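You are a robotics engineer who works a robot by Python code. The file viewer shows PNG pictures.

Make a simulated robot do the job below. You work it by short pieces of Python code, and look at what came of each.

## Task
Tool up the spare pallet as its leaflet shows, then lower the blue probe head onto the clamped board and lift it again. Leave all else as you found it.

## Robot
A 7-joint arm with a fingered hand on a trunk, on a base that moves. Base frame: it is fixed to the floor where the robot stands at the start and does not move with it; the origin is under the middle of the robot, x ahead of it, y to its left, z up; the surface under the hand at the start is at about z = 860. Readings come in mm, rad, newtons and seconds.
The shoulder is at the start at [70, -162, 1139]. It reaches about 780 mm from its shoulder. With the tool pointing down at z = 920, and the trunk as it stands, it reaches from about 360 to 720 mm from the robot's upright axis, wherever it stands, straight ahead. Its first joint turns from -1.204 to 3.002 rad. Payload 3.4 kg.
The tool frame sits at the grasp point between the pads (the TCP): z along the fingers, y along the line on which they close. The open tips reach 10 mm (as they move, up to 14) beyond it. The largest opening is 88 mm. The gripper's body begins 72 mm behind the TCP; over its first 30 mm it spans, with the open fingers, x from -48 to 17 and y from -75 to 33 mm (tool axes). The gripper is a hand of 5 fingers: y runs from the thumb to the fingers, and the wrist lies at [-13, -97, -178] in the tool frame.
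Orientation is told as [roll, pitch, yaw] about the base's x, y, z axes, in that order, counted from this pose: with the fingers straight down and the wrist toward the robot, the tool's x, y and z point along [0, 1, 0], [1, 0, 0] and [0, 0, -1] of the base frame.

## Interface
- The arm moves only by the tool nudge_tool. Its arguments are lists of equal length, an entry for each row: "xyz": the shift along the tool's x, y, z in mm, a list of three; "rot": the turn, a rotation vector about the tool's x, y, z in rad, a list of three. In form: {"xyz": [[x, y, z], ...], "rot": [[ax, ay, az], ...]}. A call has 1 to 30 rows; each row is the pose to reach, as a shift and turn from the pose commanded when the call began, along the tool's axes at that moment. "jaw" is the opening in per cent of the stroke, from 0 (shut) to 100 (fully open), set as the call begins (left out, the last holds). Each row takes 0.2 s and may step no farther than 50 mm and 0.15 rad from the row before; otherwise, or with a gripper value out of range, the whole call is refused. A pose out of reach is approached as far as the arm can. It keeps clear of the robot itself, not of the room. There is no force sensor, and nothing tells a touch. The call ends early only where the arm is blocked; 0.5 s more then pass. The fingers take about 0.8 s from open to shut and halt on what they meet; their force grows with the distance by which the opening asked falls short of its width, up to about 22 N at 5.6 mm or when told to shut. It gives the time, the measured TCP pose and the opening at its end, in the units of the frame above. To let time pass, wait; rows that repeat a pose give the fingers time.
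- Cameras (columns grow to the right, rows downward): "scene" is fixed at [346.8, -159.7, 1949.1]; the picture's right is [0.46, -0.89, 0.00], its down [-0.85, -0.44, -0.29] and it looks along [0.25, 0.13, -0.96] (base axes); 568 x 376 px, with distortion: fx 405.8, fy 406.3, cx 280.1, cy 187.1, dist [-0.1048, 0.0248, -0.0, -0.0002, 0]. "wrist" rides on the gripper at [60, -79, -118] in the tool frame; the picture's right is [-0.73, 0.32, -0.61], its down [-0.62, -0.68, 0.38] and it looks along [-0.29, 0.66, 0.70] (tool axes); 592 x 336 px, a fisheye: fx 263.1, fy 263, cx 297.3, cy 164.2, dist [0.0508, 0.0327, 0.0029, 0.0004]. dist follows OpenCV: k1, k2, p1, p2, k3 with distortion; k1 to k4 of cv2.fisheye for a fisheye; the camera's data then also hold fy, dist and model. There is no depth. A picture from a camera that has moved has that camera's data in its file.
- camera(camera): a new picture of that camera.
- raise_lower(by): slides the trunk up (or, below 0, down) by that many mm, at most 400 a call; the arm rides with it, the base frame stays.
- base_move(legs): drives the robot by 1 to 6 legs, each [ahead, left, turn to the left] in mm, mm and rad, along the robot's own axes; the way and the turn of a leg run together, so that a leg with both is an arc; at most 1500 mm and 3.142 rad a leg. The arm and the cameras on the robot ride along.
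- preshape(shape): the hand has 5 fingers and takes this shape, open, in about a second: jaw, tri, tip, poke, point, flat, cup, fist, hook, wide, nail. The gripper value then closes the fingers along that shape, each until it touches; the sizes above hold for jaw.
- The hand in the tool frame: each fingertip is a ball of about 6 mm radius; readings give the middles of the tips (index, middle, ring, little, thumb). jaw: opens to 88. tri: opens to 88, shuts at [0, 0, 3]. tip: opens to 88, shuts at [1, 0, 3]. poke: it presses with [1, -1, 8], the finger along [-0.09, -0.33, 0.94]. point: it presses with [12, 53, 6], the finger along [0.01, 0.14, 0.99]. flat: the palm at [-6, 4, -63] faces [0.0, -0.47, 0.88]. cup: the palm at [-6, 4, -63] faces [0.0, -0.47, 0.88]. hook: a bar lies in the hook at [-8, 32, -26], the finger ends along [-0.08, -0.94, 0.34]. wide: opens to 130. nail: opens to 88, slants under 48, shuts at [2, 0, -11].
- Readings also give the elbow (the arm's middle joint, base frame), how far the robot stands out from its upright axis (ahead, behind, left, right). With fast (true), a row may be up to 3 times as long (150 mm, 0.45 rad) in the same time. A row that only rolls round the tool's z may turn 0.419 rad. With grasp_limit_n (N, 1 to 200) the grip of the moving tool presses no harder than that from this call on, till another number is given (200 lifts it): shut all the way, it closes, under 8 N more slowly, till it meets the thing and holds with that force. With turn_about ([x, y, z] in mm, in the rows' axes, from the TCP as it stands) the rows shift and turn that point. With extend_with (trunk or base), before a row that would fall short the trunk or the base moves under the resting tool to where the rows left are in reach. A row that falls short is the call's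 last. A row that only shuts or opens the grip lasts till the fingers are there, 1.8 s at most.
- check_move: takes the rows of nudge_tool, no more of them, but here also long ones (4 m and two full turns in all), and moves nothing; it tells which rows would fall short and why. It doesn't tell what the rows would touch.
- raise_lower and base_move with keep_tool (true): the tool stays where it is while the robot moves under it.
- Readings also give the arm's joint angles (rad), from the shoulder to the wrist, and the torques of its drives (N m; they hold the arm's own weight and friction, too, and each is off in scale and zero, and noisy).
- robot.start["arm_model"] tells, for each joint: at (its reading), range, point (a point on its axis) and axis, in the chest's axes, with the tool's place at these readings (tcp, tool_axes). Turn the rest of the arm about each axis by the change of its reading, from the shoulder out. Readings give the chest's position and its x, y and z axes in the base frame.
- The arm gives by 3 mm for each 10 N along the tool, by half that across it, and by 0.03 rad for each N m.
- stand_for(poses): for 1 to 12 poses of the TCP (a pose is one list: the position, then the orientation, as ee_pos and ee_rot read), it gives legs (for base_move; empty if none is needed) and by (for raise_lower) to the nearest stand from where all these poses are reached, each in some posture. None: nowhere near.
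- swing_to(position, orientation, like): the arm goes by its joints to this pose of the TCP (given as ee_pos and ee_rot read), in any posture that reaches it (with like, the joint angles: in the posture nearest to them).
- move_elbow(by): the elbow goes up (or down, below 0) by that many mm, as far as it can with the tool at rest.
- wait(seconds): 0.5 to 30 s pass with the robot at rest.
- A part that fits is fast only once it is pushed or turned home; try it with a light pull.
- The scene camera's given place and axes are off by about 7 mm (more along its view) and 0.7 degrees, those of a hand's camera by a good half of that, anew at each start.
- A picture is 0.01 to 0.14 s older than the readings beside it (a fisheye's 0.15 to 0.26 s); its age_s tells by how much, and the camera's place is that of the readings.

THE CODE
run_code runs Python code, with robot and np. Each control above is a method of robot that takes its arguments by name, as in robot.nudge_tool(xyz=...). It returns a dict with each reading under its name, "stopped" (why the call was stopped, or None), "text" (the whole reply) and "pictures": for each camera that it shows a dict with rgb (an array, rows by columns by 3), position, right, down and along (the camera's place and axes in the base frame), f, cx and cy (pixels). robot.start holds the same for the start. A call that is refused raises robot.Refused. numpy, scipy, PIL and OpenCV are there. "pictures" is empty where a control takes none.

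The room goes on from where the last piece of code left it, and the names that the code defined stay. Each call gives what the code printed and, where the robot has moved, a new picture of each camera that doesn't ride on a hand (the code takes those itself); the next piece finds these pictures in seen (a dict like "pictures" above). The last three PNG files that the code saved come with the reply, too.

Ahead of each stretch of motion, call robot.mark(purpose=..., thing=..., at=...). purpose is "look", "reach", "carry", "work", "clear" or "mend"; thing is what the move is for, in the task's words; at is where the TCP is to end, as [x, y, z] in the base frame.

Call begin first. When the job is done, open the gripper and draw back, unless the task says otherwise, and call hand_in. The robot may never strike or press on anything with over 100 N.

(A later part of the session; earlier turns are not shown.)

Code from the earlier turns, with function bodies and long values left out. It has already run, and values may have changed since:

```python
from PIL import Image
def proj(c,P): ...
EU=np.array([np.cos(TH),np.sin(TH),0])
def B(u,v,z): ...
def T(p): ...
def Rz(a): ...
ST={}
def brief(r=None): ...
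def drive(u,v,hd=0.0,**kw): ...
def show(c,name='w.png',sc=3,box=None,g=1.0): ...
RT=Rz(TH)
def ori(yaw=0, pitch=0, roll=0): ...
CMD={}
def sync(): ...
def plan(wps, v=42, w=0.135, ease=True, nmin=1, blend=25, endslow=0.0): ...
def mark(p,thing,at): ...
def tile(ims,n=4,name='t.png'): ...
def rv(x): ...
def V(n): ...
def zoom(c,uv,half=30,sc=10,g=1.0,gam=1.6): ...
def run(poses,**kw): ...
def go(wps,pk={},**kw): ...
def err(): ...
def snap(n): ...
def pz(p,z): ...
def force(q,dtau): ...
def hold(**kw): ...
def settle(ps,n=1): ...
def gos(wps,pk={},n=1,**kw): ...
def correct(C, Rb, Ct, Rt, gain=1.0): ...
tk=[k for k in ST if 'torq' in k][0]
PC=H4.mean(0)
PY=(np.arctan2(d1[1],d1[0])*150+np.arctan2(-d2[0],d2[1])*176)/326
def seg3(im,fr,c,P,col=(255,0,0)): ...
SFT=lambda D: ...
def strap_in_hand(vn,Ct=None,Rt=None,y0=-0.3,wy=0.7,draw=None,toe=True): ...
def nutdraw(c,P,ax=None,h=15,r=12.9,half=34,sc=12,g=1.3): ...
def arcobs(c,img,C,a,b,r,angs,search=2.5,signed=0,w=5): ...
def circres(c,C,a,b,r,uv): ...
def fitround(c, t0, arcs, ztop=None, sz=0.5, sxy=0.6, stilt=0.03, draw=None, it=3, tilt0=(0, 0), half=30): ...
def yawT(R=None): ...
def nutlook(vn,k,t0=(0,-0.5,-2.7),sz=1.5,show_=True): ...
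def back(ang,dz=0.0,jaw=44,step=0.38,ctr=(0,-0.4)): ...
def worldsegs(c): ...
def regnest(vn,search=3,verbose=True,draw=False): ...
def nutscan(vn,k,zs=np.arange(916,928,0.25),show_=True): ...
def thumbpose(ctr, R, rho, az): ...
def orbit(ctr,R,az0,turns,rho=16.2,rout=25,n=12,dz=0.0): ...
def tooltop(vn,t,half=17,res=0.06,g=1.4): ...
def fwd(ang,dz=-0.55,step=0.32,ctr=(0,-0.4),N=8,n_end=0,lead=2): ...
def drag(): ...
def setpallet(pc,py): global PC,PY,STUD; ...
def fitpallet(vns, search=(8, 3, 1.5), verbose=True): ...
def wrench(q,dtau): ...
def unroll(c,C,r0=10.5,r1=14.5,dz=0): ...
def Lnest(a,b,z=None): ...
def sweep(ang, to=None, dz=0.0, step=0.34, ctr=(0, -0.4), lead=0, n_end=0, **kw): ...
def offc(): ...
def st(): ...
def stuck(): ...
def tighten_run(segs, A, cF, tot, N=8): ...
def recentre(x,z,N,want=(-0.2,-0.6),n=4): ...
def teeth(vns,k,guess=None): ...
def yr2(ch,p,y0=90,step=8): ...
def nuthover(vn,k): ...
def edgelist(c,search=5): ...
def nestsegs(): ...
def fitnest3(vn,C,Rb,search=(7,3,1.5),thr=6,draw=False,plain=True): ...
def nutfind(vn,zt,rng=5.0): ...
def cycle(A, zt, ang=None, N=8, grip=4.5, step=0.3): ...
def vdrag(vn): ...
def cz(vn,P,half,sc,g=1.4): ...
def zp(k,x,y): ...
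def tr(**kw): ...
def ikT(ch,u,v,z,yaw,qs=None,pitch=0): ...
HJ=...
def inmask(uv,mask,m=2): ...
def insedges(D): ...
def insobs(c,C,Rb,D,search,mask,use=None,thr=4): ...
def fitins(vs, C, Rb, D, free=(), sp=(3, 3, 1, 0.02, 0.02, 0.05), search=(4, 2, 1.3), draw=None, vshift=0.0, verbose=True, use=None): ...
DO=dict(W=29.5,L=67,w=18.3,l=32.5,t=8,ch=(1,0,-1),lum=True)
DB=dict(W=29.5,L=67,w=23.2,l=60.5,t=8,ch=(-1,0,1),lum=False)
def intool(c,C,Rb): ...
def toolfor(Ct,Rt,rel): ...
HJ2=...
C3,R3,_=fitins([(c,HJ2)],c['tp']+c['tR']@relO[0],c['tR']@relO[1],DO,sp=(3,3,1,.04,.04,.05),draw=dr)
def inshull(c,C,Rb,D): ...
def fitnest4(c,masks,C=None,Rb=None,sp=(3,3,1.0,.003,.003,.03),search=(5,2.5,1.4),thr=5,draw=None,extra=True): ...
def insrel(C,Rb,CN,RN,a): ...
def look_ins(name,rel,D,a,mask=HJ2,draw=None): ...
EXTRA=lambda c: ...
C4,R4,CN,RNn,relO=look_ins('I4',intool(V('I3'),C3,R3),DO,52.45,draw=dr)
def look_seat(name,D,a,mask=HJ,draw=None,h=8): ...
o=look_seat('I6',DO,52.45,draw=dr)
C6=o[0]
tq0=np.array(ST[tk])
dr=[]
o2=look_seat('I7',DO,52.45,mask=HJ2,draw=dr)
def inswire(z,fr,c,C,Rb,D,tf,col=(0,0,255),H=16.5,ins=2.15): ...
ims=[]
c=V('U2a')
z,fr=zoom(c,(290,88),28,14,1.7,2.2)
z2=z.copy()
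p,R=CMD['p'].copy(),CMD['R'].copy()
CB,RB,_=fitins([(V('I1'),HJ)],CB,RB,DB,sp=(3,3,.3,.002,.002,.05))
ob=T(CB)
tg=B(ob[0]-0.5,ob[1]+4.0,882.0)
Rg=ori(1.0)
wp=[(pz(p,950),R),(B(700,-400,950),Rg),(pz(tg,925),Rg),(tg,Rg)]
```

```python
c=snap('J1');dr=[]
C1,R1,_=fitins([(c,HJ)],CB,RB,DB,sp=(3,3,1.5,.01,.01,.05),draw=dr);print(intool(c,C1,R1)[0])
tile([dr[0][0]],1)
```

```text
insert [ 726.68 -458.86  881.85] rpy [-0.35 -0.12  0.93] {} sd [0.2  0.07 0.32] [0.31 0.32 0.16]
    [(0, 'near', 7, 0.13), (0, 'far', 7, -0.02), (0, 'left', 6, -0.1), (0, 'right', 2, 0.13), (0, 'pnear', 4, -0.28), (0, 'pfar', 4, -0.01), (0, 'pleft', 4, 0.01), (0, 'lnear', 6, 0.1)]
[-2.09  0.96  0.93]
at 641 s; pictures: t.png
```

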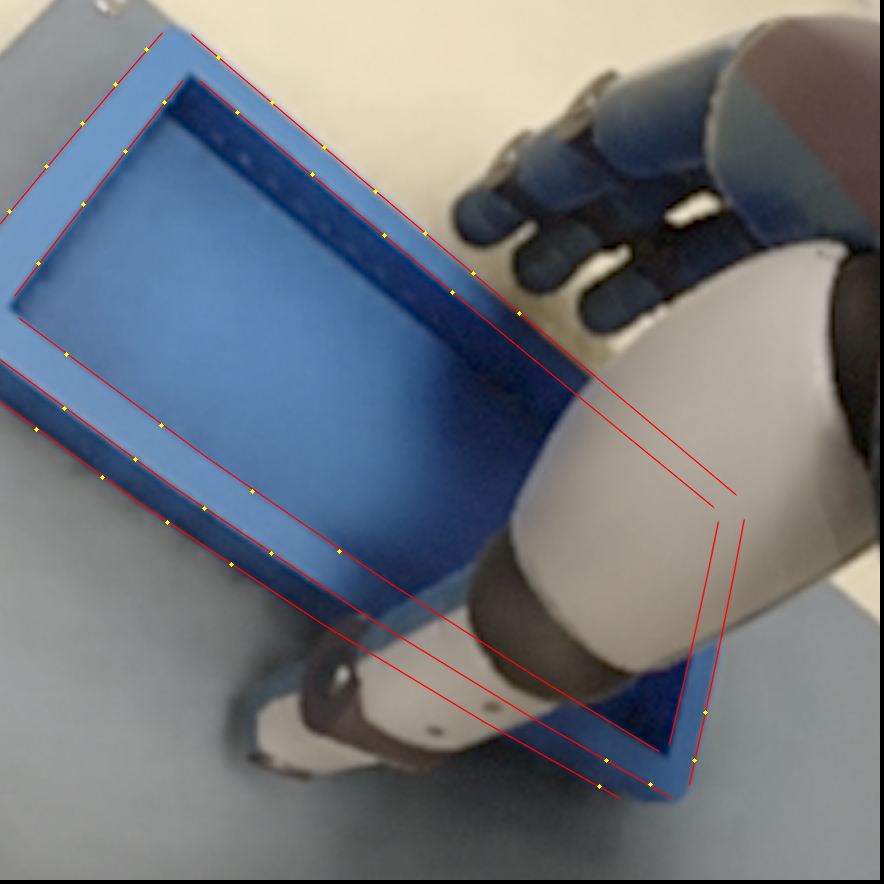

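```python
p=CMD['p']+B(0.6,0.5,-2.0)
run([(p,CMD['R'])]);print(T(ST['ee_pos']))
hold(jaw=0,grasp_limit_n=11)
brief();print(ST['fingertips'])
c=snap('J2');dr=[]
C2,R2,_=fitins([(c,HJ2)],C1,R1,DB,sp=(3,3,1,.02,.02,.05),draw=dr);relB=intool(c,C2,R2);print(relB[0])
tile([dr[0][0]],1)
for ch in [(120,100,1247),(130,80,1247),(140,90,1247),(110,60,1247)]:
    print(ch)
    for t in [(540,-181,905,3),(540,-181,950,3),(693,277,880,30),(693,277,880,0),(689,136,880,0),(461,-49,890,45),(461,-49,940,45),(461,-49,890,0),(715,-40,890,0),(471,-315,880,0),(471,-315,880,-30),(471,-315,880,30),(831,-255,1015,0),(831,-255,1100,0),(593,-180,1040,2)]:
        q,ok,m=ikT(ch,*t);print('   ',t,ok,q.round(2),round(m,2))
```

```text
[ 725.74 -455.87  879.3 ]
t 642.9 T [ 725.72 -455.55  879.4 ] rpyT [-0.06 -0.06  0.81] w 53.7 stop None q [ 1.44  1.04 -2.07  1.46  0.91 -0.43  0.95] chest [ 182.28 -117.58 1247.8 ]
[[5.5, 31.1, 3.0], [-9.0, 31.7, 3.2], [-22.9, 32.2, 0.6], [-35.6, 28.0, -9.9], [0.1, -36.7, 1.8]]
insert [ 727.56 -458.1   880.71] rpy [-0.43  7.98  0.4 ] {} sd [0.28 0.08 0.38] [0.44 0.62 0.25]
    [(0, 'left', 6, -0.27), (0, 'right', 2, -0.31), (0, 'pfar', 4, -0.05), (0, 'pleft', 4, 0.13), (0, 'pright', 1, 0.08), (0, 'lnear', 6, 0.1)]
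[-3.07  1.51 -1.15]
(120, 100, 1247)
    (540, -181, 905, 3) True [ 1.11  1.36 -1.7   2.11  0.49 -0.77  1.2 ] 0.4
    (540, -181, 950, 3) True [ 1.25  1.42 -1.7   2.2   0.66 -0.85  1.1 ] 0.32
    (693, 277, 880, 30) True [ 1.2  -0.15 -1.67  0.86  0.86 -0.78  0.77] 0.25
    (693, 277, 880, 0) True [ 1.16 -0.3  -1.62  0.72  0.6  -1.08  1.31] 0.1
    (689, 136, 880, 0) True [ 1.2   0.22 -1.69  1.35  0.59 -1.14  1.43] 0.27
    (461, -49, 890, 45) True [ 1.02  1.23 -1.74  2.31  0.51 -0.66  0.69] 0.2
    (461, -49, 940, 45) True [ 1.17  1.29 -1.73  2.43  0.69 -0.74  0.63] 0.09
    (461, -49, 890, 0) False [ 1.23  0.98 -2.1   2.45  0.12 -1.36  1.84] 0.05
    (715, -40, 890, 0) True [ 1.24  0.64 -1.68  1.45  0.7  -0.9   1.18] 0.52
    (471, -315, 880, 0) True [ 1.07  1.65 -1.85  1.92  0.5  -0.31  1.07] 0.6
    (471, -315, 880, -30) True [ 1.01  1.59 -1.79  2.06  0.29 -0.8   1.73] 0.46
    (471, -315, 880, 30) True [ 1.07  1.61 -1.81  1.71  2.28 -0.33 -1.1 ] 0.58
    (831, -255, 1015, 0) False [ 1.46  0.45 -1.52  0.2   1.74 -0.84 -0.33] 0.17
    (831, -255, 1100, 0) False [ 1.62  0.45 -1.52  0.2   1.69 -0.99 -0.3 ] 0.17
    (593, -180, 1040, 2) True [ 1.53  1.34 -1.64  2.09  1.03 -1.03  0.88] 0.39
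(130, 80, 1247)
    (540, -181, 905, 3) True [ 1.1   1.33 -1.71  2.18  0.43 -0.85  1.28] 0.34
    (540, -181, 950, 3) True [ 1.24  1.39 -1.7   2.27  0.6  -0.91  1.18] 0.25
    (693, 277, 880, 30) True [ 1.18 -0.2  -1.66  0.82  0.83 -0.8   0.8 ] 0.2
    (693, 277, 880, 0) False [ 1.13 -0.35 -1.57  0.65  0.55 -1.09  1.3 ] 0.05
    (689, 136, 880, 0) True [ 1.2   0.17 -1.69  1.35  0.58 -1.18  1.46] 0.24
    (461, -49, 890, 45) True [ 0.99  1.18 -1.74  2.36  0.42 -0.74  0.79] 0.16
    (461, -49, 940, 45) False [ 1.15  1.24 -1.74  2.46  0.6  -0.81  0.74] 0.05
    (461, -49, 890, 0) False [ 1.53  0.69 -2.52  2.46  0.13 -1.36  2.24] 0.05
    (715, -40, 890, 0) True [ 1.23  0.62 -1.67  1.5   0.66 -0.95  1.24] 0.46
    (471, -315, 880, 0) True [ 1.05  1.66 -1.86  2.01  0.34 -0.37  1.23] 0.51
    (471, -315, 880, -30) True [ 0.99  1.58 -1.79  2.13  0.23 -0.87  1.79] 0.38
    (471, -315, 880, 30) True [ 1.06  1.64 -1.82  1.8   2.11 -0.27 -0.93] 0.71
    (831, -255, 1015, 0) True [ 1.46  0.53 -1.55  0.43  1.64 -0.83 -0.13] 0.4
    (831, -255, 1100, 0) True [ 1.62  0.56 -1.55  0.48  1.6  -0.99 -0.09] 0.42
    (593, -180, 1040, 2) True [ 1.53  1.32 -1.64  2.17  0.98 -1.07  0.97] 0.34
(140, 90, 1247)
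    (540, -181, 905, 3) True [ 1.09  1.38 -1.71  2.19  0.42 -0.82  1.27] 0.32
    (540, -181, 950, 3) True [ 1.23  1.44 -1.71  2.28  0.59 -0.88  1.16] 0.23
    (693, 277, 880, 30) True [ 1.18 -0.14 -1.67  0.96  0.78 -0.84  0.87] 0.27
    (693, 277, 880, 0) True [ 1.14 -0.28 -1.63  0.83  0.57 -1.14  1.38] 0.12
    (689, 136, 880, 0) True [ 1.19  0.22 -1.7   1.43  0.56 -1.2   1.49] 0.21
    (461, -49, 890, 45) True [ 0.97  1.23 -1.75  2.38  0.4  -0.71  0.78] 0.13
    (461, -49, 940, 45) False [ 1.13  1.29 -1.74  2.46  0.59 -0.79  0.72] 0.05
    (461, -49, 890, 0) False [ 1.5   0.76 -2.52  2.46  0.08 -1.36  2.19] 0.05
    (715, -40, 890, 0) True [ 1.22  0.66 -1.67  1.56  0.64 -0.96  1.26] 0.46
    (471, -315, 880, 0) True [ 1.08  1.69 -1.9   1.99  0.34 -0.33  1.21] 0.52
    (471, -315, 880, -30) True [ 0.99  1.62 -1.81  2.13  0.21 -0.83  1.8 ] 0.38
    (471, -315, 880, 30) True [ 1.1   1.66 -1.87  1.79  2.23 -0.28 -1.06] 0.64
    (831, -255, 1015, 0) True [ 1.47  0.62 -1.57  0.57  1.62 -0.82 -0.07] 0.54
    (831, -255, 1100, 0) True [ 1.62  0.64 -1.56  0.6   1.58 -0.99 -0.04] 0.43
    (593, -180, 1040, 2) True [ 1.53  1.37 -1.64  2.19  0.99 -1.06  0.95] 0.32
(110, 60, 1247)
    (540, -181, 905, 3) True [ 1.12  1.24 -1.69  2.14  0.46 -0.9   1.28] 0.37
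    (540, -181, 950, 3) True [ 1.25  1.3  -1.69  2.22  0.61 -0.97  1.21] 0.29
    (693, 277, 880, 30) False [ 1.16 -0.35 -1.57  0.43  0.95 -0.7   0.52] 0.05
    (693, 277, 880, 0) False [ 1.14 -0.35 -1.57  0.4   0.61 -0.97  1.21] 0.05
    (689, 136, 880, 0) True [ 1.2   0.08 -1.68  1.18  0.61 -1.12  1.4 ] 0.29
    (461, -49, 890, 45) True [ 1.03  1.09 -1.73  2.31  0.47 -0.78  0.8 ] 0.21
    (461, -49, 940, 45) True [ 1.17  1.13 -1.72  2.42  0.63 -0.86  0.77] 0.09
    (461, -49, 890, 0) False [ 1.58  0.57 -2.52  2.41  0.22 -1.36  2.31] 0.05
    (715, -40, 890, 0) True [ 1.24  0.52 -1.67  1.38  0.7  -0.93  1.21] 0.48
    (471, -315, 880, 0) True [ 1.02  1.59 -1.79  2.02  0.37 -0.45  1.24] 0.5
    (471, -315, 880, -30) True [ 1.    1.51 -1.76  2.13  0.27 -0.95  1.78] 0.38
    (471, -315, 880, 30) True [ 1.04  1.58 -1.77  1.82  1.84 -0.27 -0.63] 0.69
    (831, -255, 1015, 0) False [ 1.47  0.38 -1.52  0.2   1.69 -0.83 -0.24] 0.17
    (831, -255, 1100, 0) False [ 1.62  0.38 -1.52  0.2   1.64 -0.98 -0.22] 0.17
    (593, -180, 1040, 2) True [ 1.54  1.22 -1.65  2.11  0.97 -1.09  1.02] 0.32
at 643 s; pictures: scene, t.png
```

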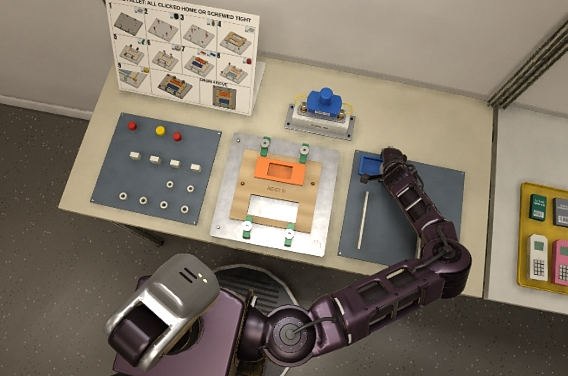

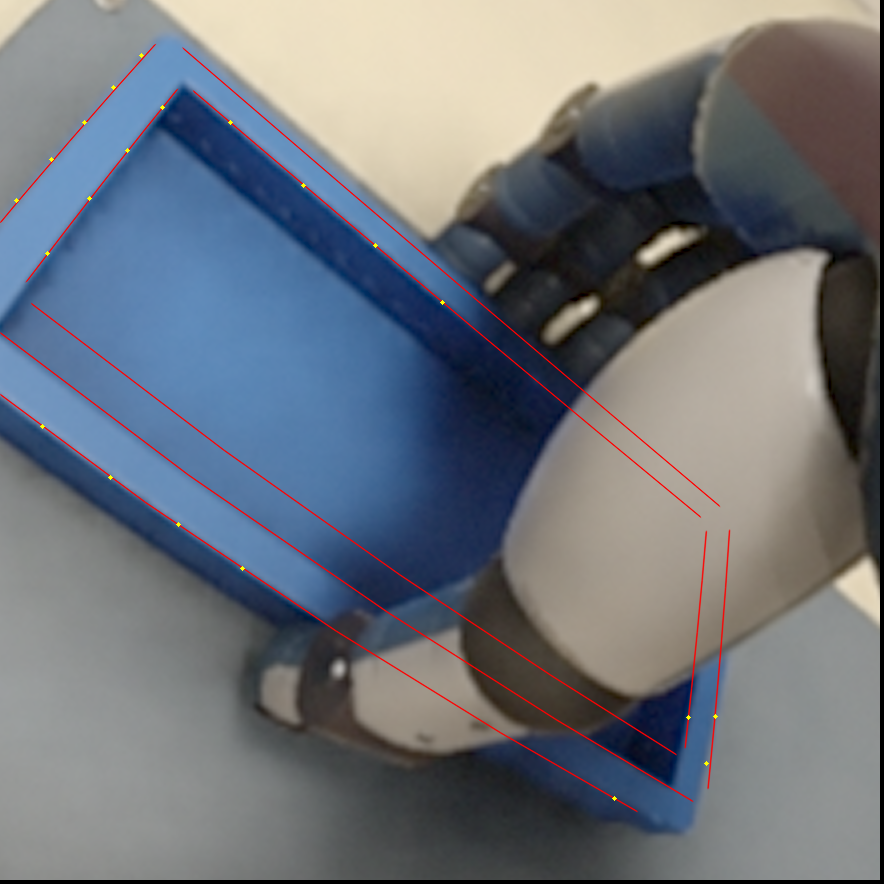

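```python
dr=[]
C2,R2,_=fitins([(c,HJ2)],C1-3.5*EU,R1,DB,sp=(3,3,1,.02,.02,.05),draw=dr);relB=intool(c,C2,R2);print(relB[0])
tile([dr[0][0]],1)
p,R=CMD['p'].copy(),CMD['R'].copy()
WN=Lnest(-52.45,0);ph,Rh=toolfor(WN+[0,0,16.5+5],RT@Rz(PY),relB);print(T(ph))
mark('carry','blue insert',ph)
wp=[(pz(p,925),R),(B(640,-425,958),Rh)]
go(wp,pk=dict(v=36))
r=drive(122,106);sync();brief()
```

```text
insert [ 722.88 -458.12  882.72] rpy [-0.66 -0.44  0.63] {} sd [0.19 0.07 0.29] [0.35 0.41 0.16]
    [(0, 'near', 6, 0.1), (0, 'far', 4, 0.6), (0, 'left', 6, -0.09), (0, 'right', 3, -0.07), (0, 'pnear', 4, -0.19), (0, 'pfar', 4, -0.15), (0, 'pleft', 4, 0.01), (0, 'pright', 1, 0.21), (0, 'lnear', 7, 0.25)]
[-3.03 -3.17 -3.17]
[ 543.29 -179.84  916.24]
t 646.8 T [ 579.39 -205.77  958.2 ] rpyT [0.57 0.17 2.48] w 53.3 stop None q [ 1.64  1.35 -2.07  2.02  0.82 -0.73  1.  ] chest [ 120.62  101.65 1247.6 ]
at 647 s; pictures: scene, t.png
```

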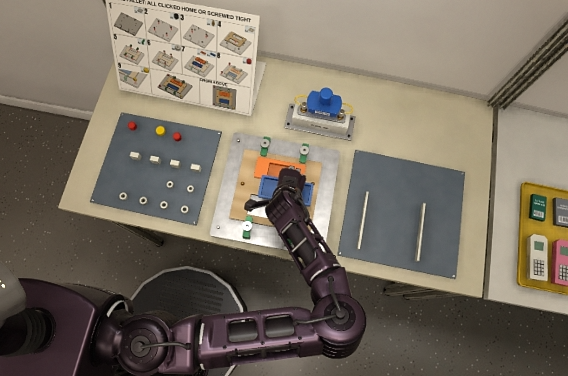

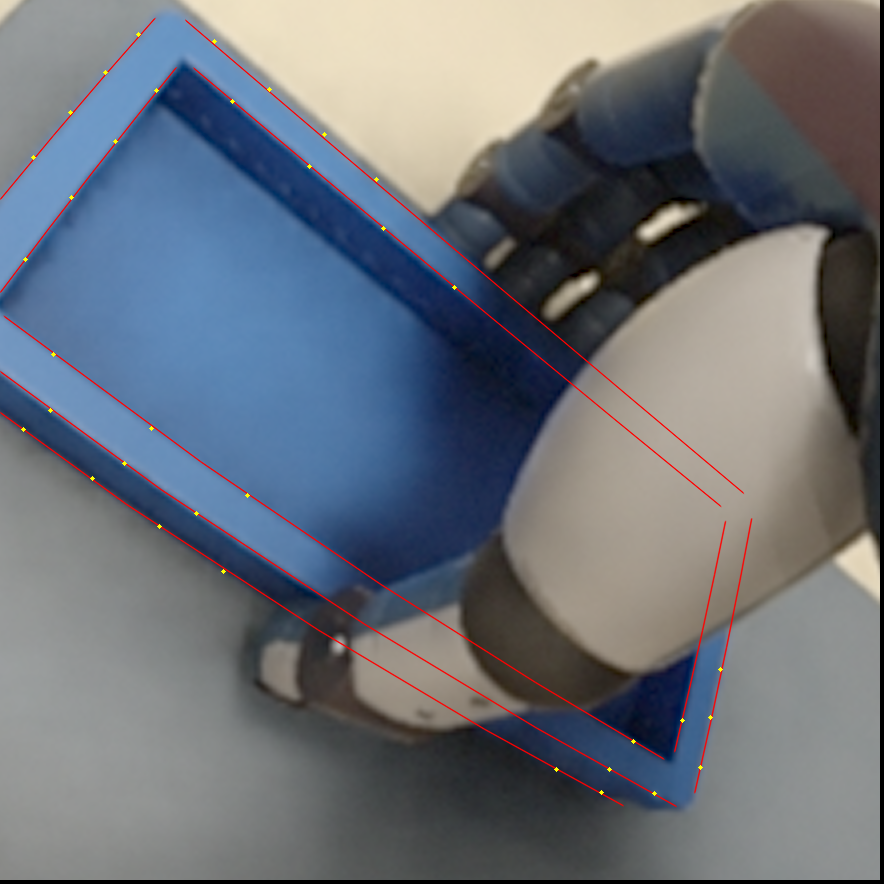

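```python
EXTRA=lambda c:[inshull(c,Lnest(52.45,0)+[0,0,7],RT@Rz(PY),DO)]
C3,R3,CN,RNn,relB=look_ins('J3',relB,DB,-52.45)
ph,Rh=toolfor(WN+[0,0,16.5+3.5],RT@Rz(PY),relB)
wp=[(pz(ph,940),Rh),(ph,Rh)]
gos(wp,pk=dict(v=25,endslow=1.5,blend=15),n=2)
dr=[];C4,R4,CN,RNn,relB=look_ins('J4',relB,DB,-52.45,draw=dr)
brief();print(err());tq0=np.array(ST[tk])
Image.fromarray(dr[1][0][:,:1300]).save('a.png');tile([dr[0][0]],1)
```

```text
insert [ 577.68 -208.9   961.41] rpy [0.3  0.14 2.57] {} sd [0.2  0.08 0.3 ] [0.39 0.47 0.17]
    [(0, 'near', 6, 0.26), (0, 'far', 4, 0.36), (0, 'left', 6, 0.14), (0, 'right', 2, -0.01), (0, 'pnear', 4, -0.32), (0, 'pfar', 3, -0.09), (0, 'pleft', 4, -0.09), (0, 'pright', 1, -0.01), (0, 'lnear', 7, -0.32)]
nest [ 590.58 -179.95  898.62] rpy [-0.37 -0.16  2.07] n 33 med 0.15 sd [0.12 0.12 0.16] [0.16 0.12 0.07]
insert bottom in nest frame [ 38.61 -28.67  46.15] rot [0.68 0.3  0.5 ]
rel [-3.06 -2.15 -2.97]
insert [ 540.75 -182.62  918.02] rpy [-1.67 -0.04  1.15] {} sd [0.2  0.08 0.3 ] [0.39 0.46 0.17]
    [(0, 'near', 6, 0.21), (0, 'far', 4, 0.11), (0, 'left', 6, 0.17), (0, 'right', 3, -0.15), (0, 'pnear', 4, -0.45), (0, 'pfar', 3, 0.02), (0, 'pleft', 4, -0.11), (0, 'pright', 1, 0.14), (0, 'lnear', 7, -0.04)]
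nest [ 591.26 -181.2   898.81] rpy [-0.09 -0.09  2.14] n 27 med 0.14 sd [0.11 0.14 0.17] [0.15 0.13 0.07]
insert bottom in nest frame [ 1.93 -0.02  2.8 ] rot [-1.59  0.06 -0.99]
rel [-2.84 -1.96 -2.54]
t 648.2 T [ 542.87 -179.    915.4 ] rpyT [0.   0.11 1.96] w 54.3 stop None q [ 1.47  1.34 -2.07  2.13  0.49 -0.77  1.3 ] chest [ 121.26   99.4  1248.  ]
(array([0.57, 0.9 , 0.47]), array([ 0.01, -0.1 , -0.11]))
at 648 s; pictures: scene, a.png, t.png
```

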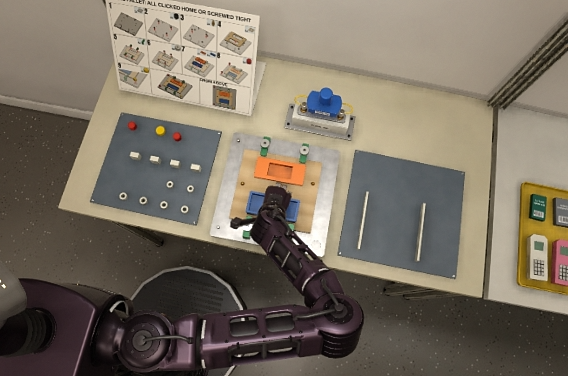

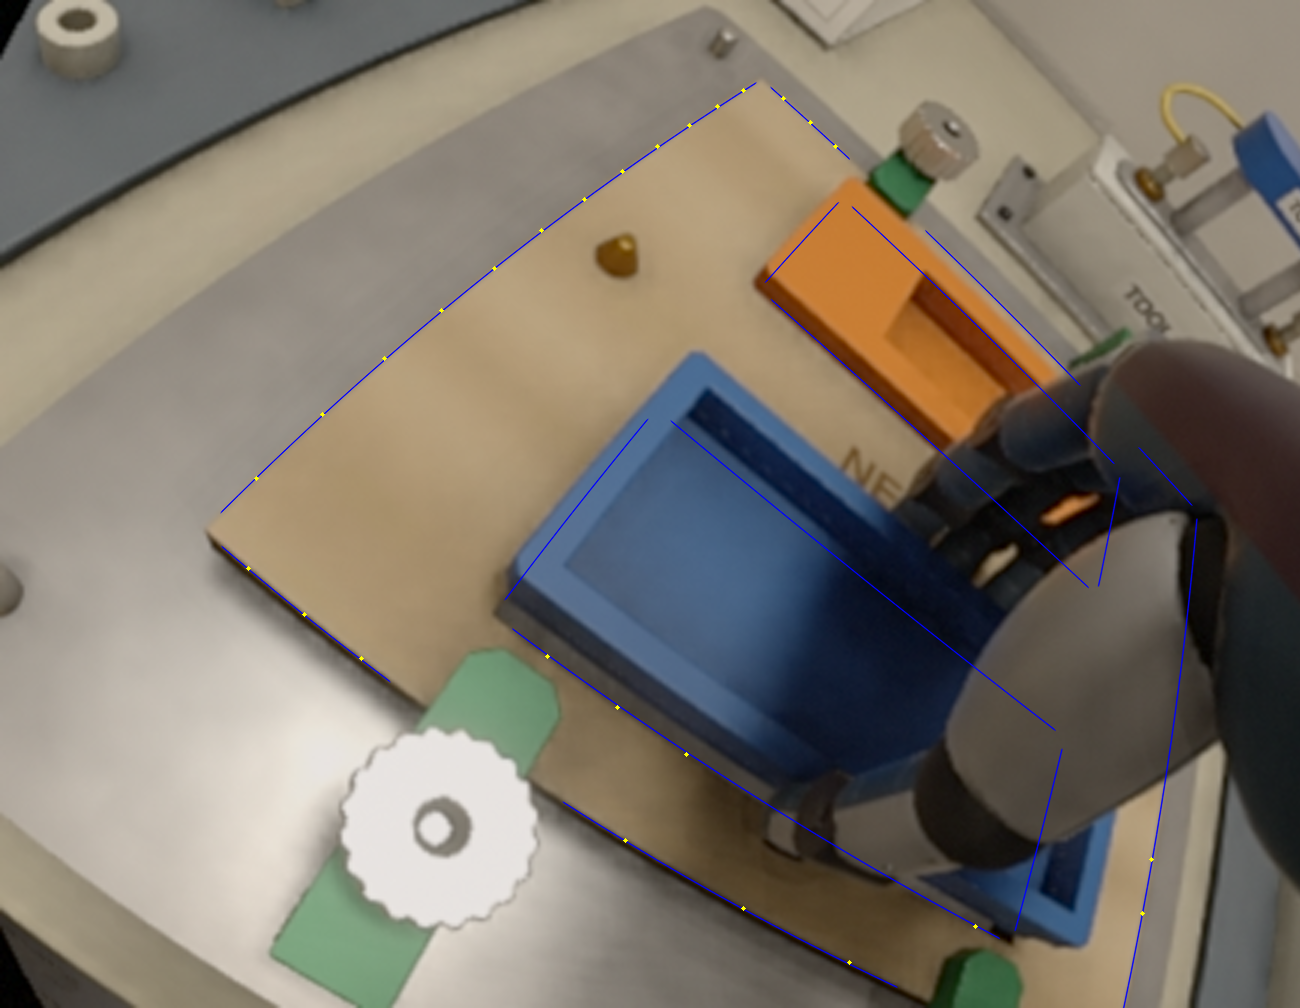

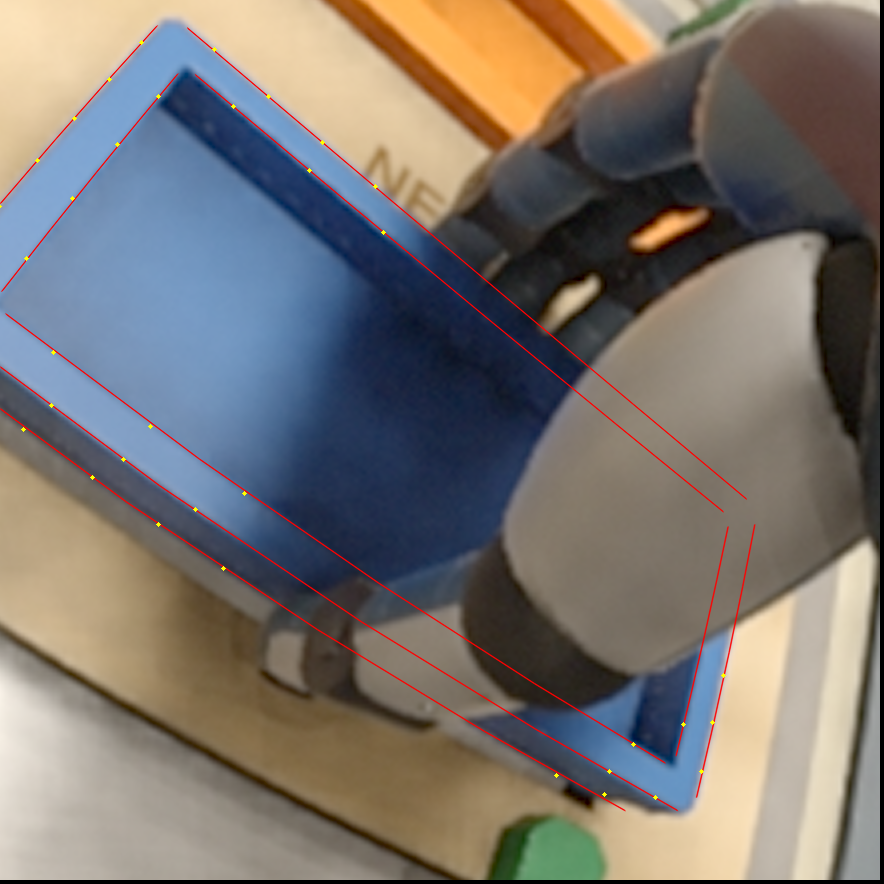

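```python
p,R=correct(C4,R4,CN+RNn@[-52.45,0,16.5+2.0],RNn,gain=0.85)
run(settle(plan([(p,R)],v=3,w=0.02,ease=False),2))
dr=[];C5,R5,CN,RNn,relB=look_ins('J5',relB,DB,-52.45,draw=dr)
brief();print(err());tq0=np.array(ST[tk])
c=V('J5');z1,_=zoom(c,(185,205),35,12,1.3,1.6);z2,_=zoom(c,(340,300),35,12,1.3,1.6);tile([z1,z2],2,'b.png')
```

```text
insert [ 539.58 -183.14  916.58] rpy [-0.42  0.29  2.19] {} sd [0.24 0.08 0.35] [0.46 0.53 0.21]
    [(0, 'near', 6, 0.21), (0, 'far', 4, 0.17), (0, 'left', 6, 0.26), (0, 'right', 3, -0.11), (0, 'pnear', 4, -0.31), (0, 'pfar', 3, 0.06), (0, 'pleft', 4, -0.15), (0, 'pright', 1, 0.15), (0, 'lnear', 4, -0.59)]
nest [ 592.08 -181.    897.41] rpy [0.   0.01 2.19] n 23 med 0.02 sd [0.1  0.14 0.16] [0.14 0.12 0.07]
insert bottom in nest frame [-0.18 -0.25  2.66] rot [-0.42  0.28 -0.  ]
rel [-2.85 -2.06 -2.67]
t 649.1 T [ 541.8  -180.27  914.  ] rpyT [1.09 0.4  3.11] w 54.3 stop None q [ 1.47  1.35 -2.08  2.12  0.51 -0.73  1.27] chest [ 121.23   99.31 1248.  ]
(array([ 1.49,  0.05, -0.19]), array([-0.27,  0.24,  0.19]))
at 649 s; pictures: scene, b.png
```

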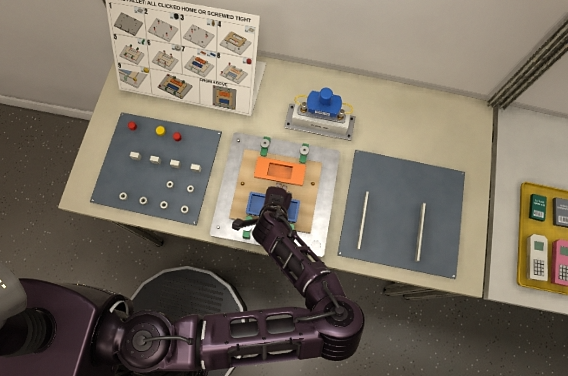

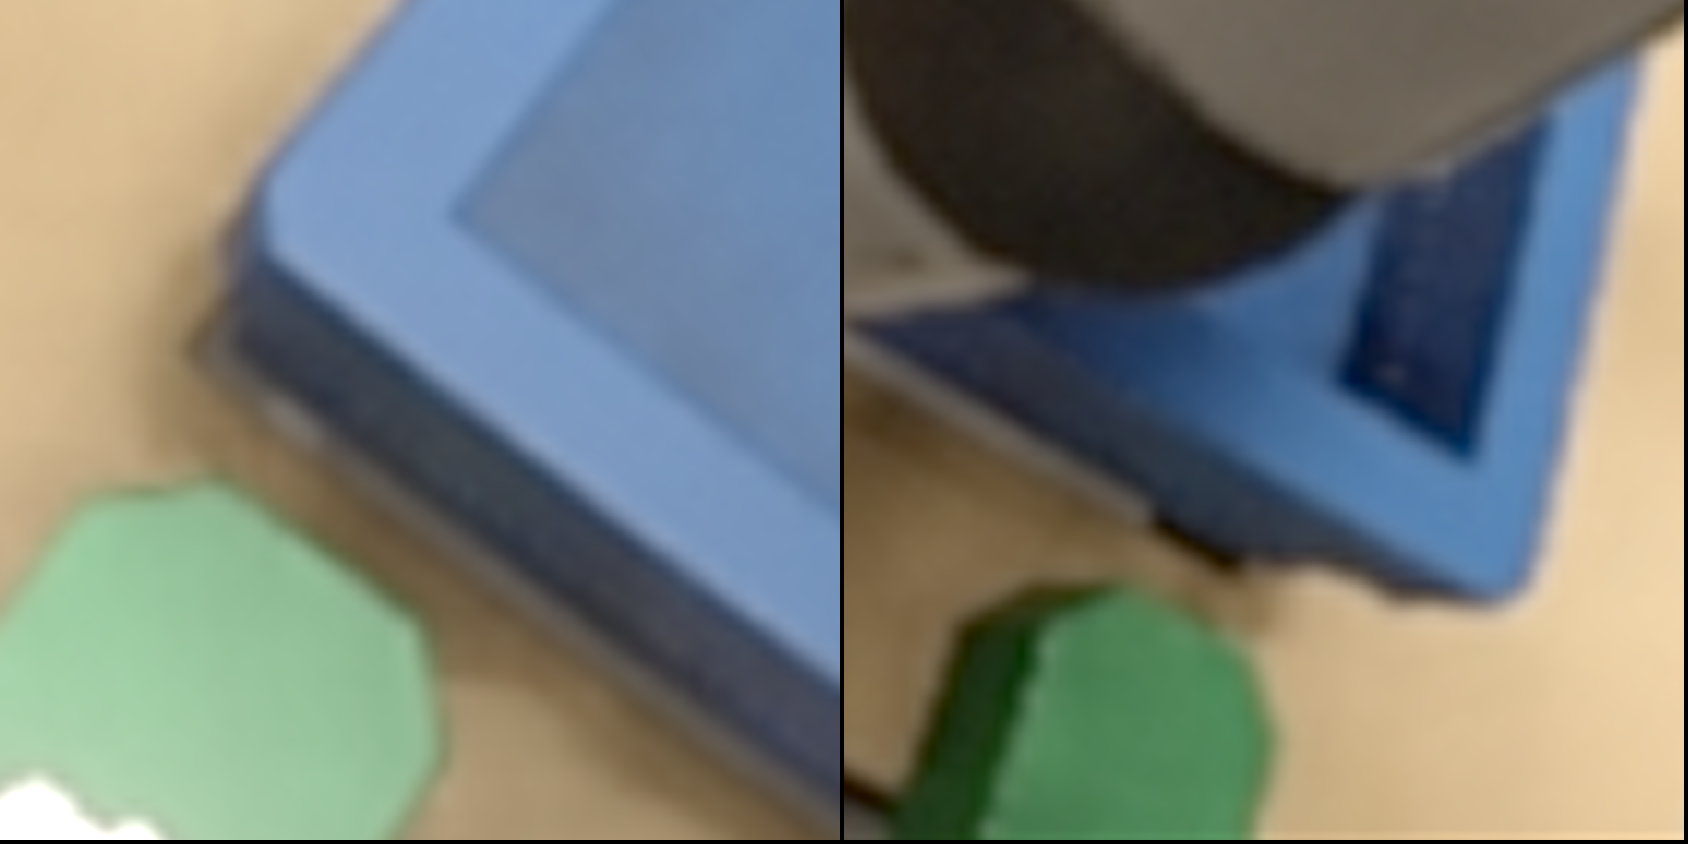

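```python
p,R=CMD['p']+B(0.15,0.3,0),CMD['R']
ps=[(p-[0,0,d],R) for d in(1.0,2.6,4.4,6.2,7.4)]
run(settle(ps,1))
dr=[];C6,R6,CN,RNn,rel6=look_ins('J6',relB,DB,-52.45,draw=dr)
brief();print(err(),force(ST['joint angles'],np.array(ST[tk])-tq0))
c=V('J6');z1,_=zoom(c,(185,205),35,12,1.3,1.6);z2,_=zoom(c,(340,300),35,12,1.3,1.6);tile([z1,z2],2,'b.png')
```

```text
insert [ 539.87 -182.67  909.78] rpy [-4.09 -0.4   1.88] {} sd [0.26 0.09 0.37] [0.55 0.6  0.22]
    [(0, 'near', 7, 0.14), (0, 'far', 4, -0.02), (0, 'left', 6, 0.2), (0, 'right', 3, -0.12), (0, 'pnear', 4, -0.5), (0, 'pfar', 3, -0.03), (0, 'pleft', 4, -0.1), (0, 'pright', 1, 0.23), (0, 'lnear', 4, 0.15)]
nest [ 591.96 -181.2   897.46] rpy [-0.02  0.01  2.16] n 23 med 0.05 sd [0.1  0.14 0.15] [0.14 0.12 0.07]
insert bottom in nest frame [ 0.45 -0.68 -4.15] rot [-4.07 -0.42 -0.28]
rel [-2.4  -2.22 -2.83]
t 651.0 T [ 542.28 -180.81  907.4 ] rpyT [0.92 0.29 3.11] w 50.0 stop None q [ 1.45  1.34 -2.07  2.11  0.48 -0.72  1.3 ] chest [ 121.02   99.67 1248.  ]
(array([ 1.81, -0.8 ,  0.61]), array([-0.44,  0.12,  0.19])) [ 0.18 -0.04  3.64]
at 651 s; pictures: scene, b.png
```

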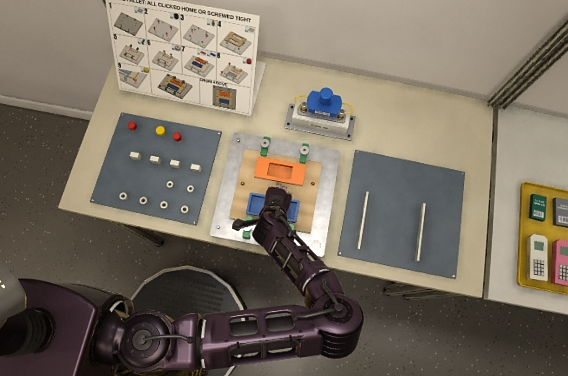

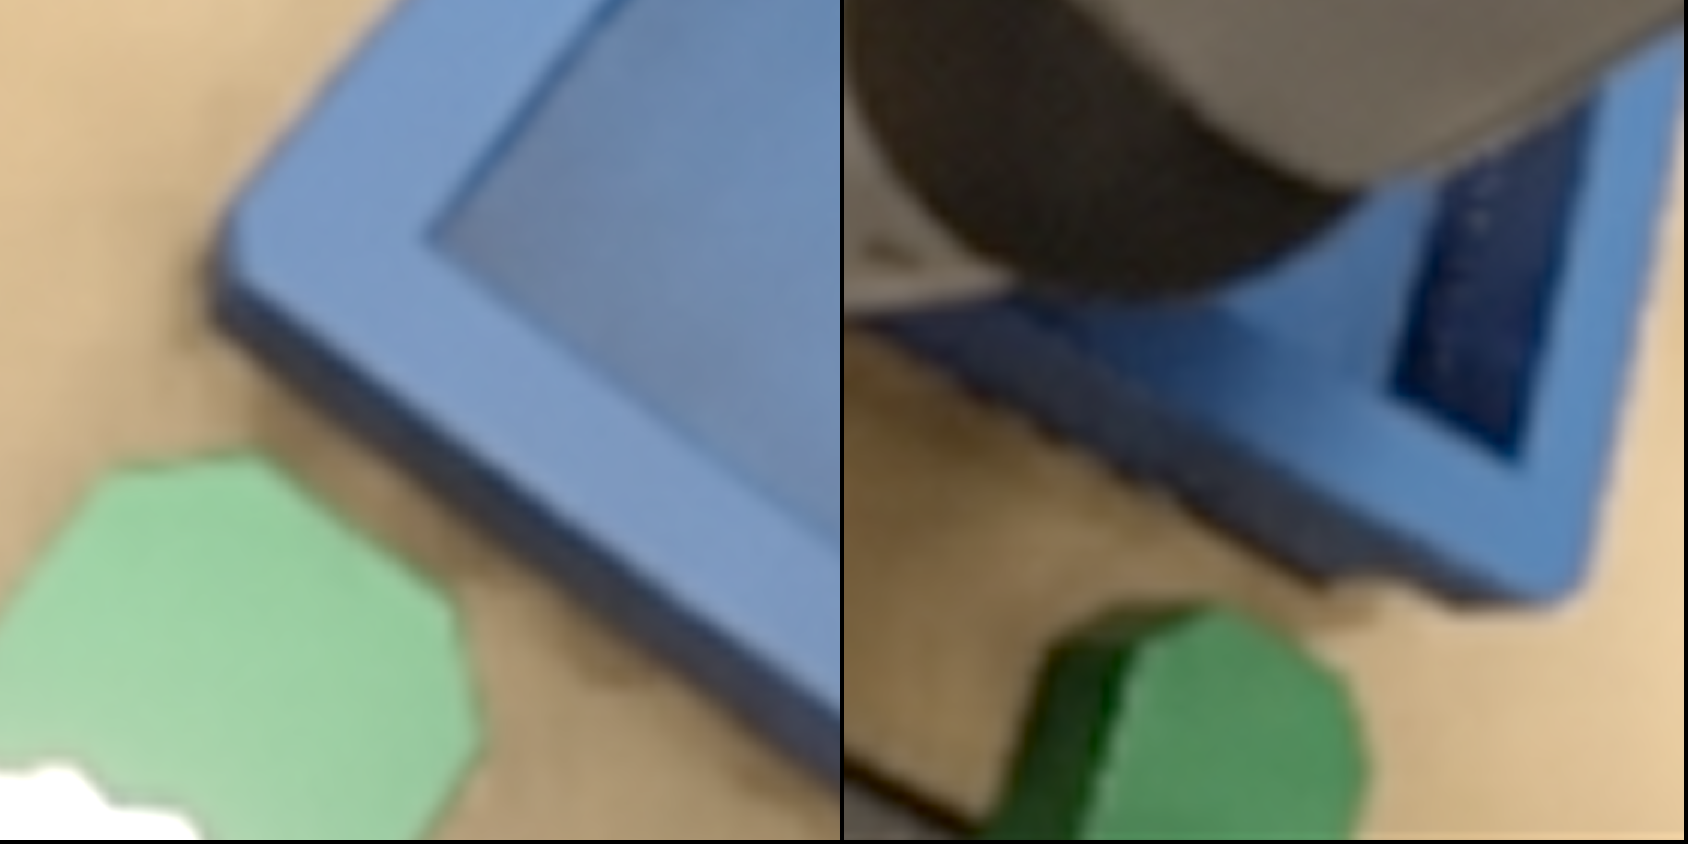

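```python
mark('mend','blue insert',CMD['p'])
# roll about the right bottom edge to raise the left end a little, and slide left
piv=C6+R6@[0,-64.5,-16.5];dR=rv(RNn[:,0]*np.radians(1.5))
p=piv+dR@(CMD['p']-piv)+RNn@[-0.2,1.7,-0.8];R=dR@CMD['R'];print(T(p-CMD['p']))
run(settle(plan([(p,R)],v=1.2,w=0.014,ease=False),1))
dr=[];C7,R7,CN,RNn,rel7=look_ins('J7',rel6,DB,-52.45,draw=dr)
brief();print(err(),force(ST['joint angles'],np.array(ST[tk])-tq0))
c=V('J7');z1,_=zoom(c,(185,205),35,12,1.3,1.6);z2,_=zoom(c,(340,300),35,12,1.3,1.6);tile([z1,z2],2,'b.png')
```

```text
[-0.25  1.44  0.98]
insert [ 540.78 -181.83  909.18] rpy [-1.08 -2.56  1.29] {} sd [0.22 0.1  0.34] [0.5  0.57 0.2 ]
    [(0, 'near', 7, 0.14), (0, 'far', 4, -0.01), (0, 'left', 6, -0.04), (0, 'right', 3, -0.3), (0, 'pnear', 4, -0.37), (0, 'pfar', 3, -0.06), (0, 'pleft', 4, -0.08), (0, 'pright', 1, 0.37), (0, 'lnear', 7, 0.4)]
nest [ 592.58 -179.72  898.05] rpy [ 0.15 -0.19  2.1 ] n 23 med 0.08 sd [0.11 0.2  0.16] [0.19 0.16 0.08]
insert bottom in nest frame [ 1.32 -0.55 -5.18] rot [-1.23 -2.37 -0.8 ]
rel [-2.66 -1.46 -1.77]
t 651.6 T [ 542.5  -179.22  907.5 ] rpyT [2.81 0.4  3.05] w 50.2 stop None q [ 1.45  1.35 -2.07  2.1   0.5  -0.68  1.29] chest [ 121.11   99.24 1248.  ]
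(array([ 2.29, -0.63, -0.27]), array([-0.05,  0.27,  0.13])) [ 2.85 -0.97  1.3 ]
at 652 s; pictures: scene, b.png
```

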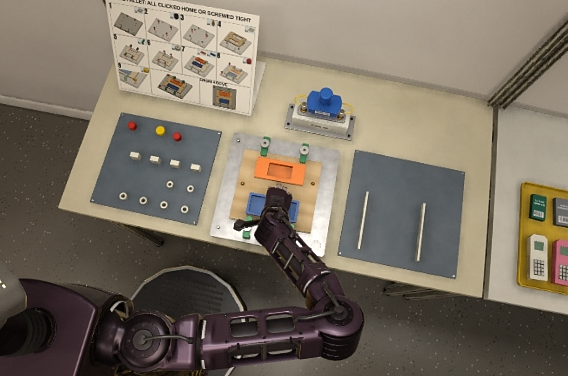

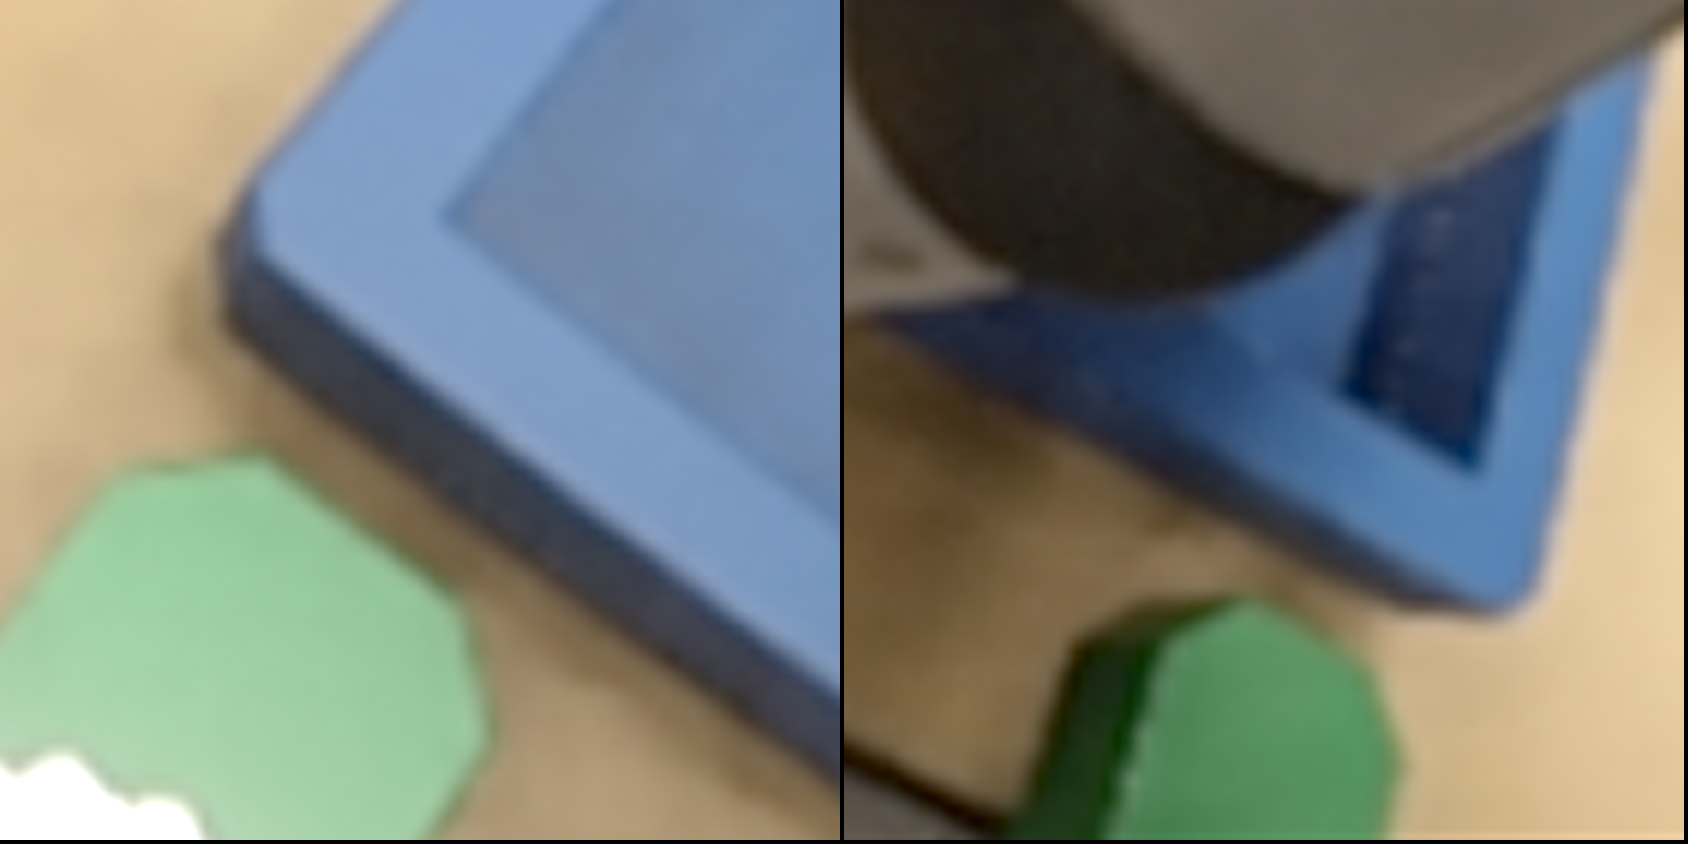

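```python
p,R=CMD['p'].copy(),CMD['R'].copy();R2_=ori(2.1)
mark('work','blue insert',pz(p,921))
q=Lnest(-52.45-1.0,5)
run([(p+[0,0,0.7],R),(p+[0,0,2],R),(pz(p,915),R),(pz(q,921),R2_),(pz(q,921),R2_)],jaw=76,grasp_limit_n=20)
dr=[];o=look_seat('J8',DB,-52.45,draw=dr,h=7.3);brief()
show(V('J8'),'a.png',2)
```

```text
nest [ 591.82 -181.3   898.73] rpy [-0.03  0.05  2.16] n 22 med 0.08 sd [0.14 0.13 0.15] [0.14 0.12 0.08]
insert [ 539.21 -182.41  905.96] rpy [-0.88 -0.47  1.98] {} sd [0.26 0.09 0.46] [0.46 0.53 0.19]
    [(0, 'near', 7, 0.11), (0, 'far', 8, -0.01), (0, 'left', 6, 0.22), (0, 'right', 2, 0.19), (0, 'pnear', 4, -0.38), (0, 'pfar', 4, 0.04), (0, 'pleft', 4, -0.17)]
top over nest [-0.18  0.87  7.18] rot [-0.85 -0.52 -0.18]
t 653.5 T [ 540.78 -177.93  920.4 ] rpyT [-0.17  0.    2.25] w 66.7 stop None q [ 1.47  1.35 -2.05  2.15  0.49 -0.79  1.29] chest [ 121.19   99.53 1248.  ]
at 654 s; pictures: scene, a.png
```

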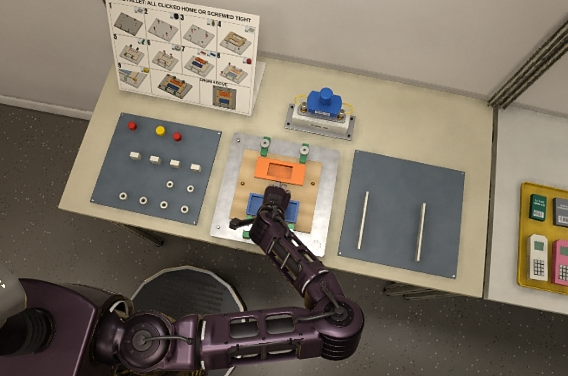

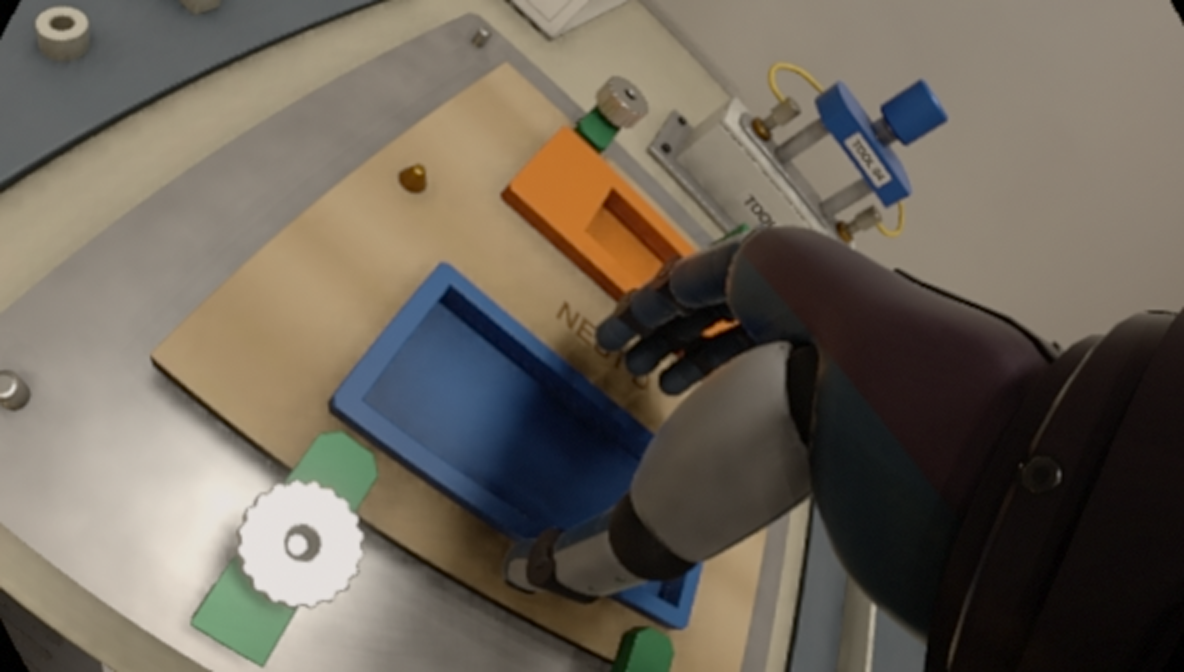

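```python
R=ori(2.1);p=Lnest(-52.45+1.5,3.0)
mark('work','blue insert',pz(p,903))
run([(pz(p,920),R),(pz(p,920),R),(pz(p,919),R),(pz(p,916),R),(pz(p,910),R),(pz(p,906),R)],jaw=0,grasp_limit_n=14)
tq0=np.array(ST[tk]);print(T(ST['ee_pos']),ST['width'],ST['fingertips'])
run(settle([(pz(p,z),R) for z in(902,898.5,895,892)],1))
print(T(ST['ee_pos']),err(),ST['width'],ST['fingertips'],force(ST['joint angles'],np.array(ST[tk])-tq0))
dr=[];o2=look_seat('J9',DB,-52.45,mask=HJ2,draw=dr,h=7.3)
show(V('J9'),'a.png',2)
```

```text
[ 542.53 -178.71  916.5 ] 35.9 [[4.7, 25.8, 3.2], [-9.3, 18.8, 3.9], [-23.2, 17.5, 0.0], [-36.1, 21.4, -9.6], [-0.7, -27.8, 2.1]]
STOPPED/SHORT t: 656.7
ee_pos: [577.4, -28.3, 911.9]
ee_rot: [0.001, 0.005, 0.308]
width: 17.7
shape: jaw
fingertips: [[4.7, 17.7, 1.9], [-9.5, 0.5, 0.5], [-22.2, 9.7, 0.2], [-36.1, 11.1, -10.0], [2.3, -5.4, -2.7]]
joint angles: [1.445, 1.323, -2.037, 2.112, 0.51, -0.763, 1.279]
joint torques: [3.35, 1.66, 0.92, 1.0, 0.64, -0.18, -0.17]
elbow: [371.2, -263.3, 1221.3]
joints allow a turn about the tool's z of: [1.92, -0.349]
trunk travel left (down, up): [-734.0, 206.0]
robot x, y, heading: [93.6, 131.6, 0.263]
stands out: [471.0, 261.0, 261.0, 526.0]
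chest position: [92.7, 129.4, 1247.3]
chest axes: [[0.9653, 0.2612, -0.0017], [-0.2612, 0.9653, 0.002], [0.0022, -0.0015, 1.0]]
stopped in row 5: the arm was blocked; the commanded pose is now the measured one
Traceback (most recent call last):
  File "code225", line 6, in <module>
    run(settle([(pz(p,z),R) for z in(902,898.5,895,892)],1))
    ~~~^^^^^^^^^^^^^^^^^^^^^^^^^^^^^^^^^^^^^^^^^^^^^^^^^^^^^
  File "code12", line 15, in run
    print('STOPPED/SHORT',r['text']);sync();raise RuntimeError('stopped')
                                            ^^^^^^^^^^^^^^^^^^^^^^^^^^^^^
RuntimeError: stopped
at 657 s; pictures: scene
```

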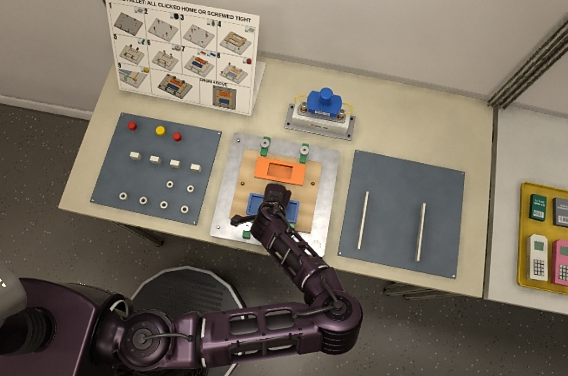

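```python
c=snap('J9');show(c,'a.png',3);brief()
dr=[];o2=look_seat('J9',DB,-52.45,mask=HJ2,draw=dr,h=7.3)
```

```text
t 656.7 T [ 550.4  -176.78  911.9 ] rpyT [0.06 0.29 2.65] w 17.7 stop stopped in row 5: the arm was blocked; the commanded pose is now the measured one q [ 1.45  1.32 -2.04  2.11  0.51 -0.76  1.28] chest [ 123.03  101.   1247.3 ]
nest [ 592.37 -180.64  897.39] rpy [-0.03  0.04  2.22] n 23 med 0.05 sd [0.11 0.13 0.15] [0.13 0.13 0.07]
insert [ 539.74 -182.04  904.66] rpy [-1.19 -1.    1.9 ] {} sd [0.24 0.09 0.42] [0.55 0.72 0.18]
    [(0, 'near', 8, 0.18), (0, 'far', 5, -0.06), (0, 'left', 6, 0.23), (0, 'right', 3, -0.06), (0, 'pnear', 4, -0.48), (0, 'pfar', 3, 0.04), (0, 'pleft', 4, -0.19), (0, 'pright', 1, 0.14)]
top over nest [-0.2   0.65  7.23] rot [-1.17 -1.04 -0.33]
at 659 s; pictures: a.png
```

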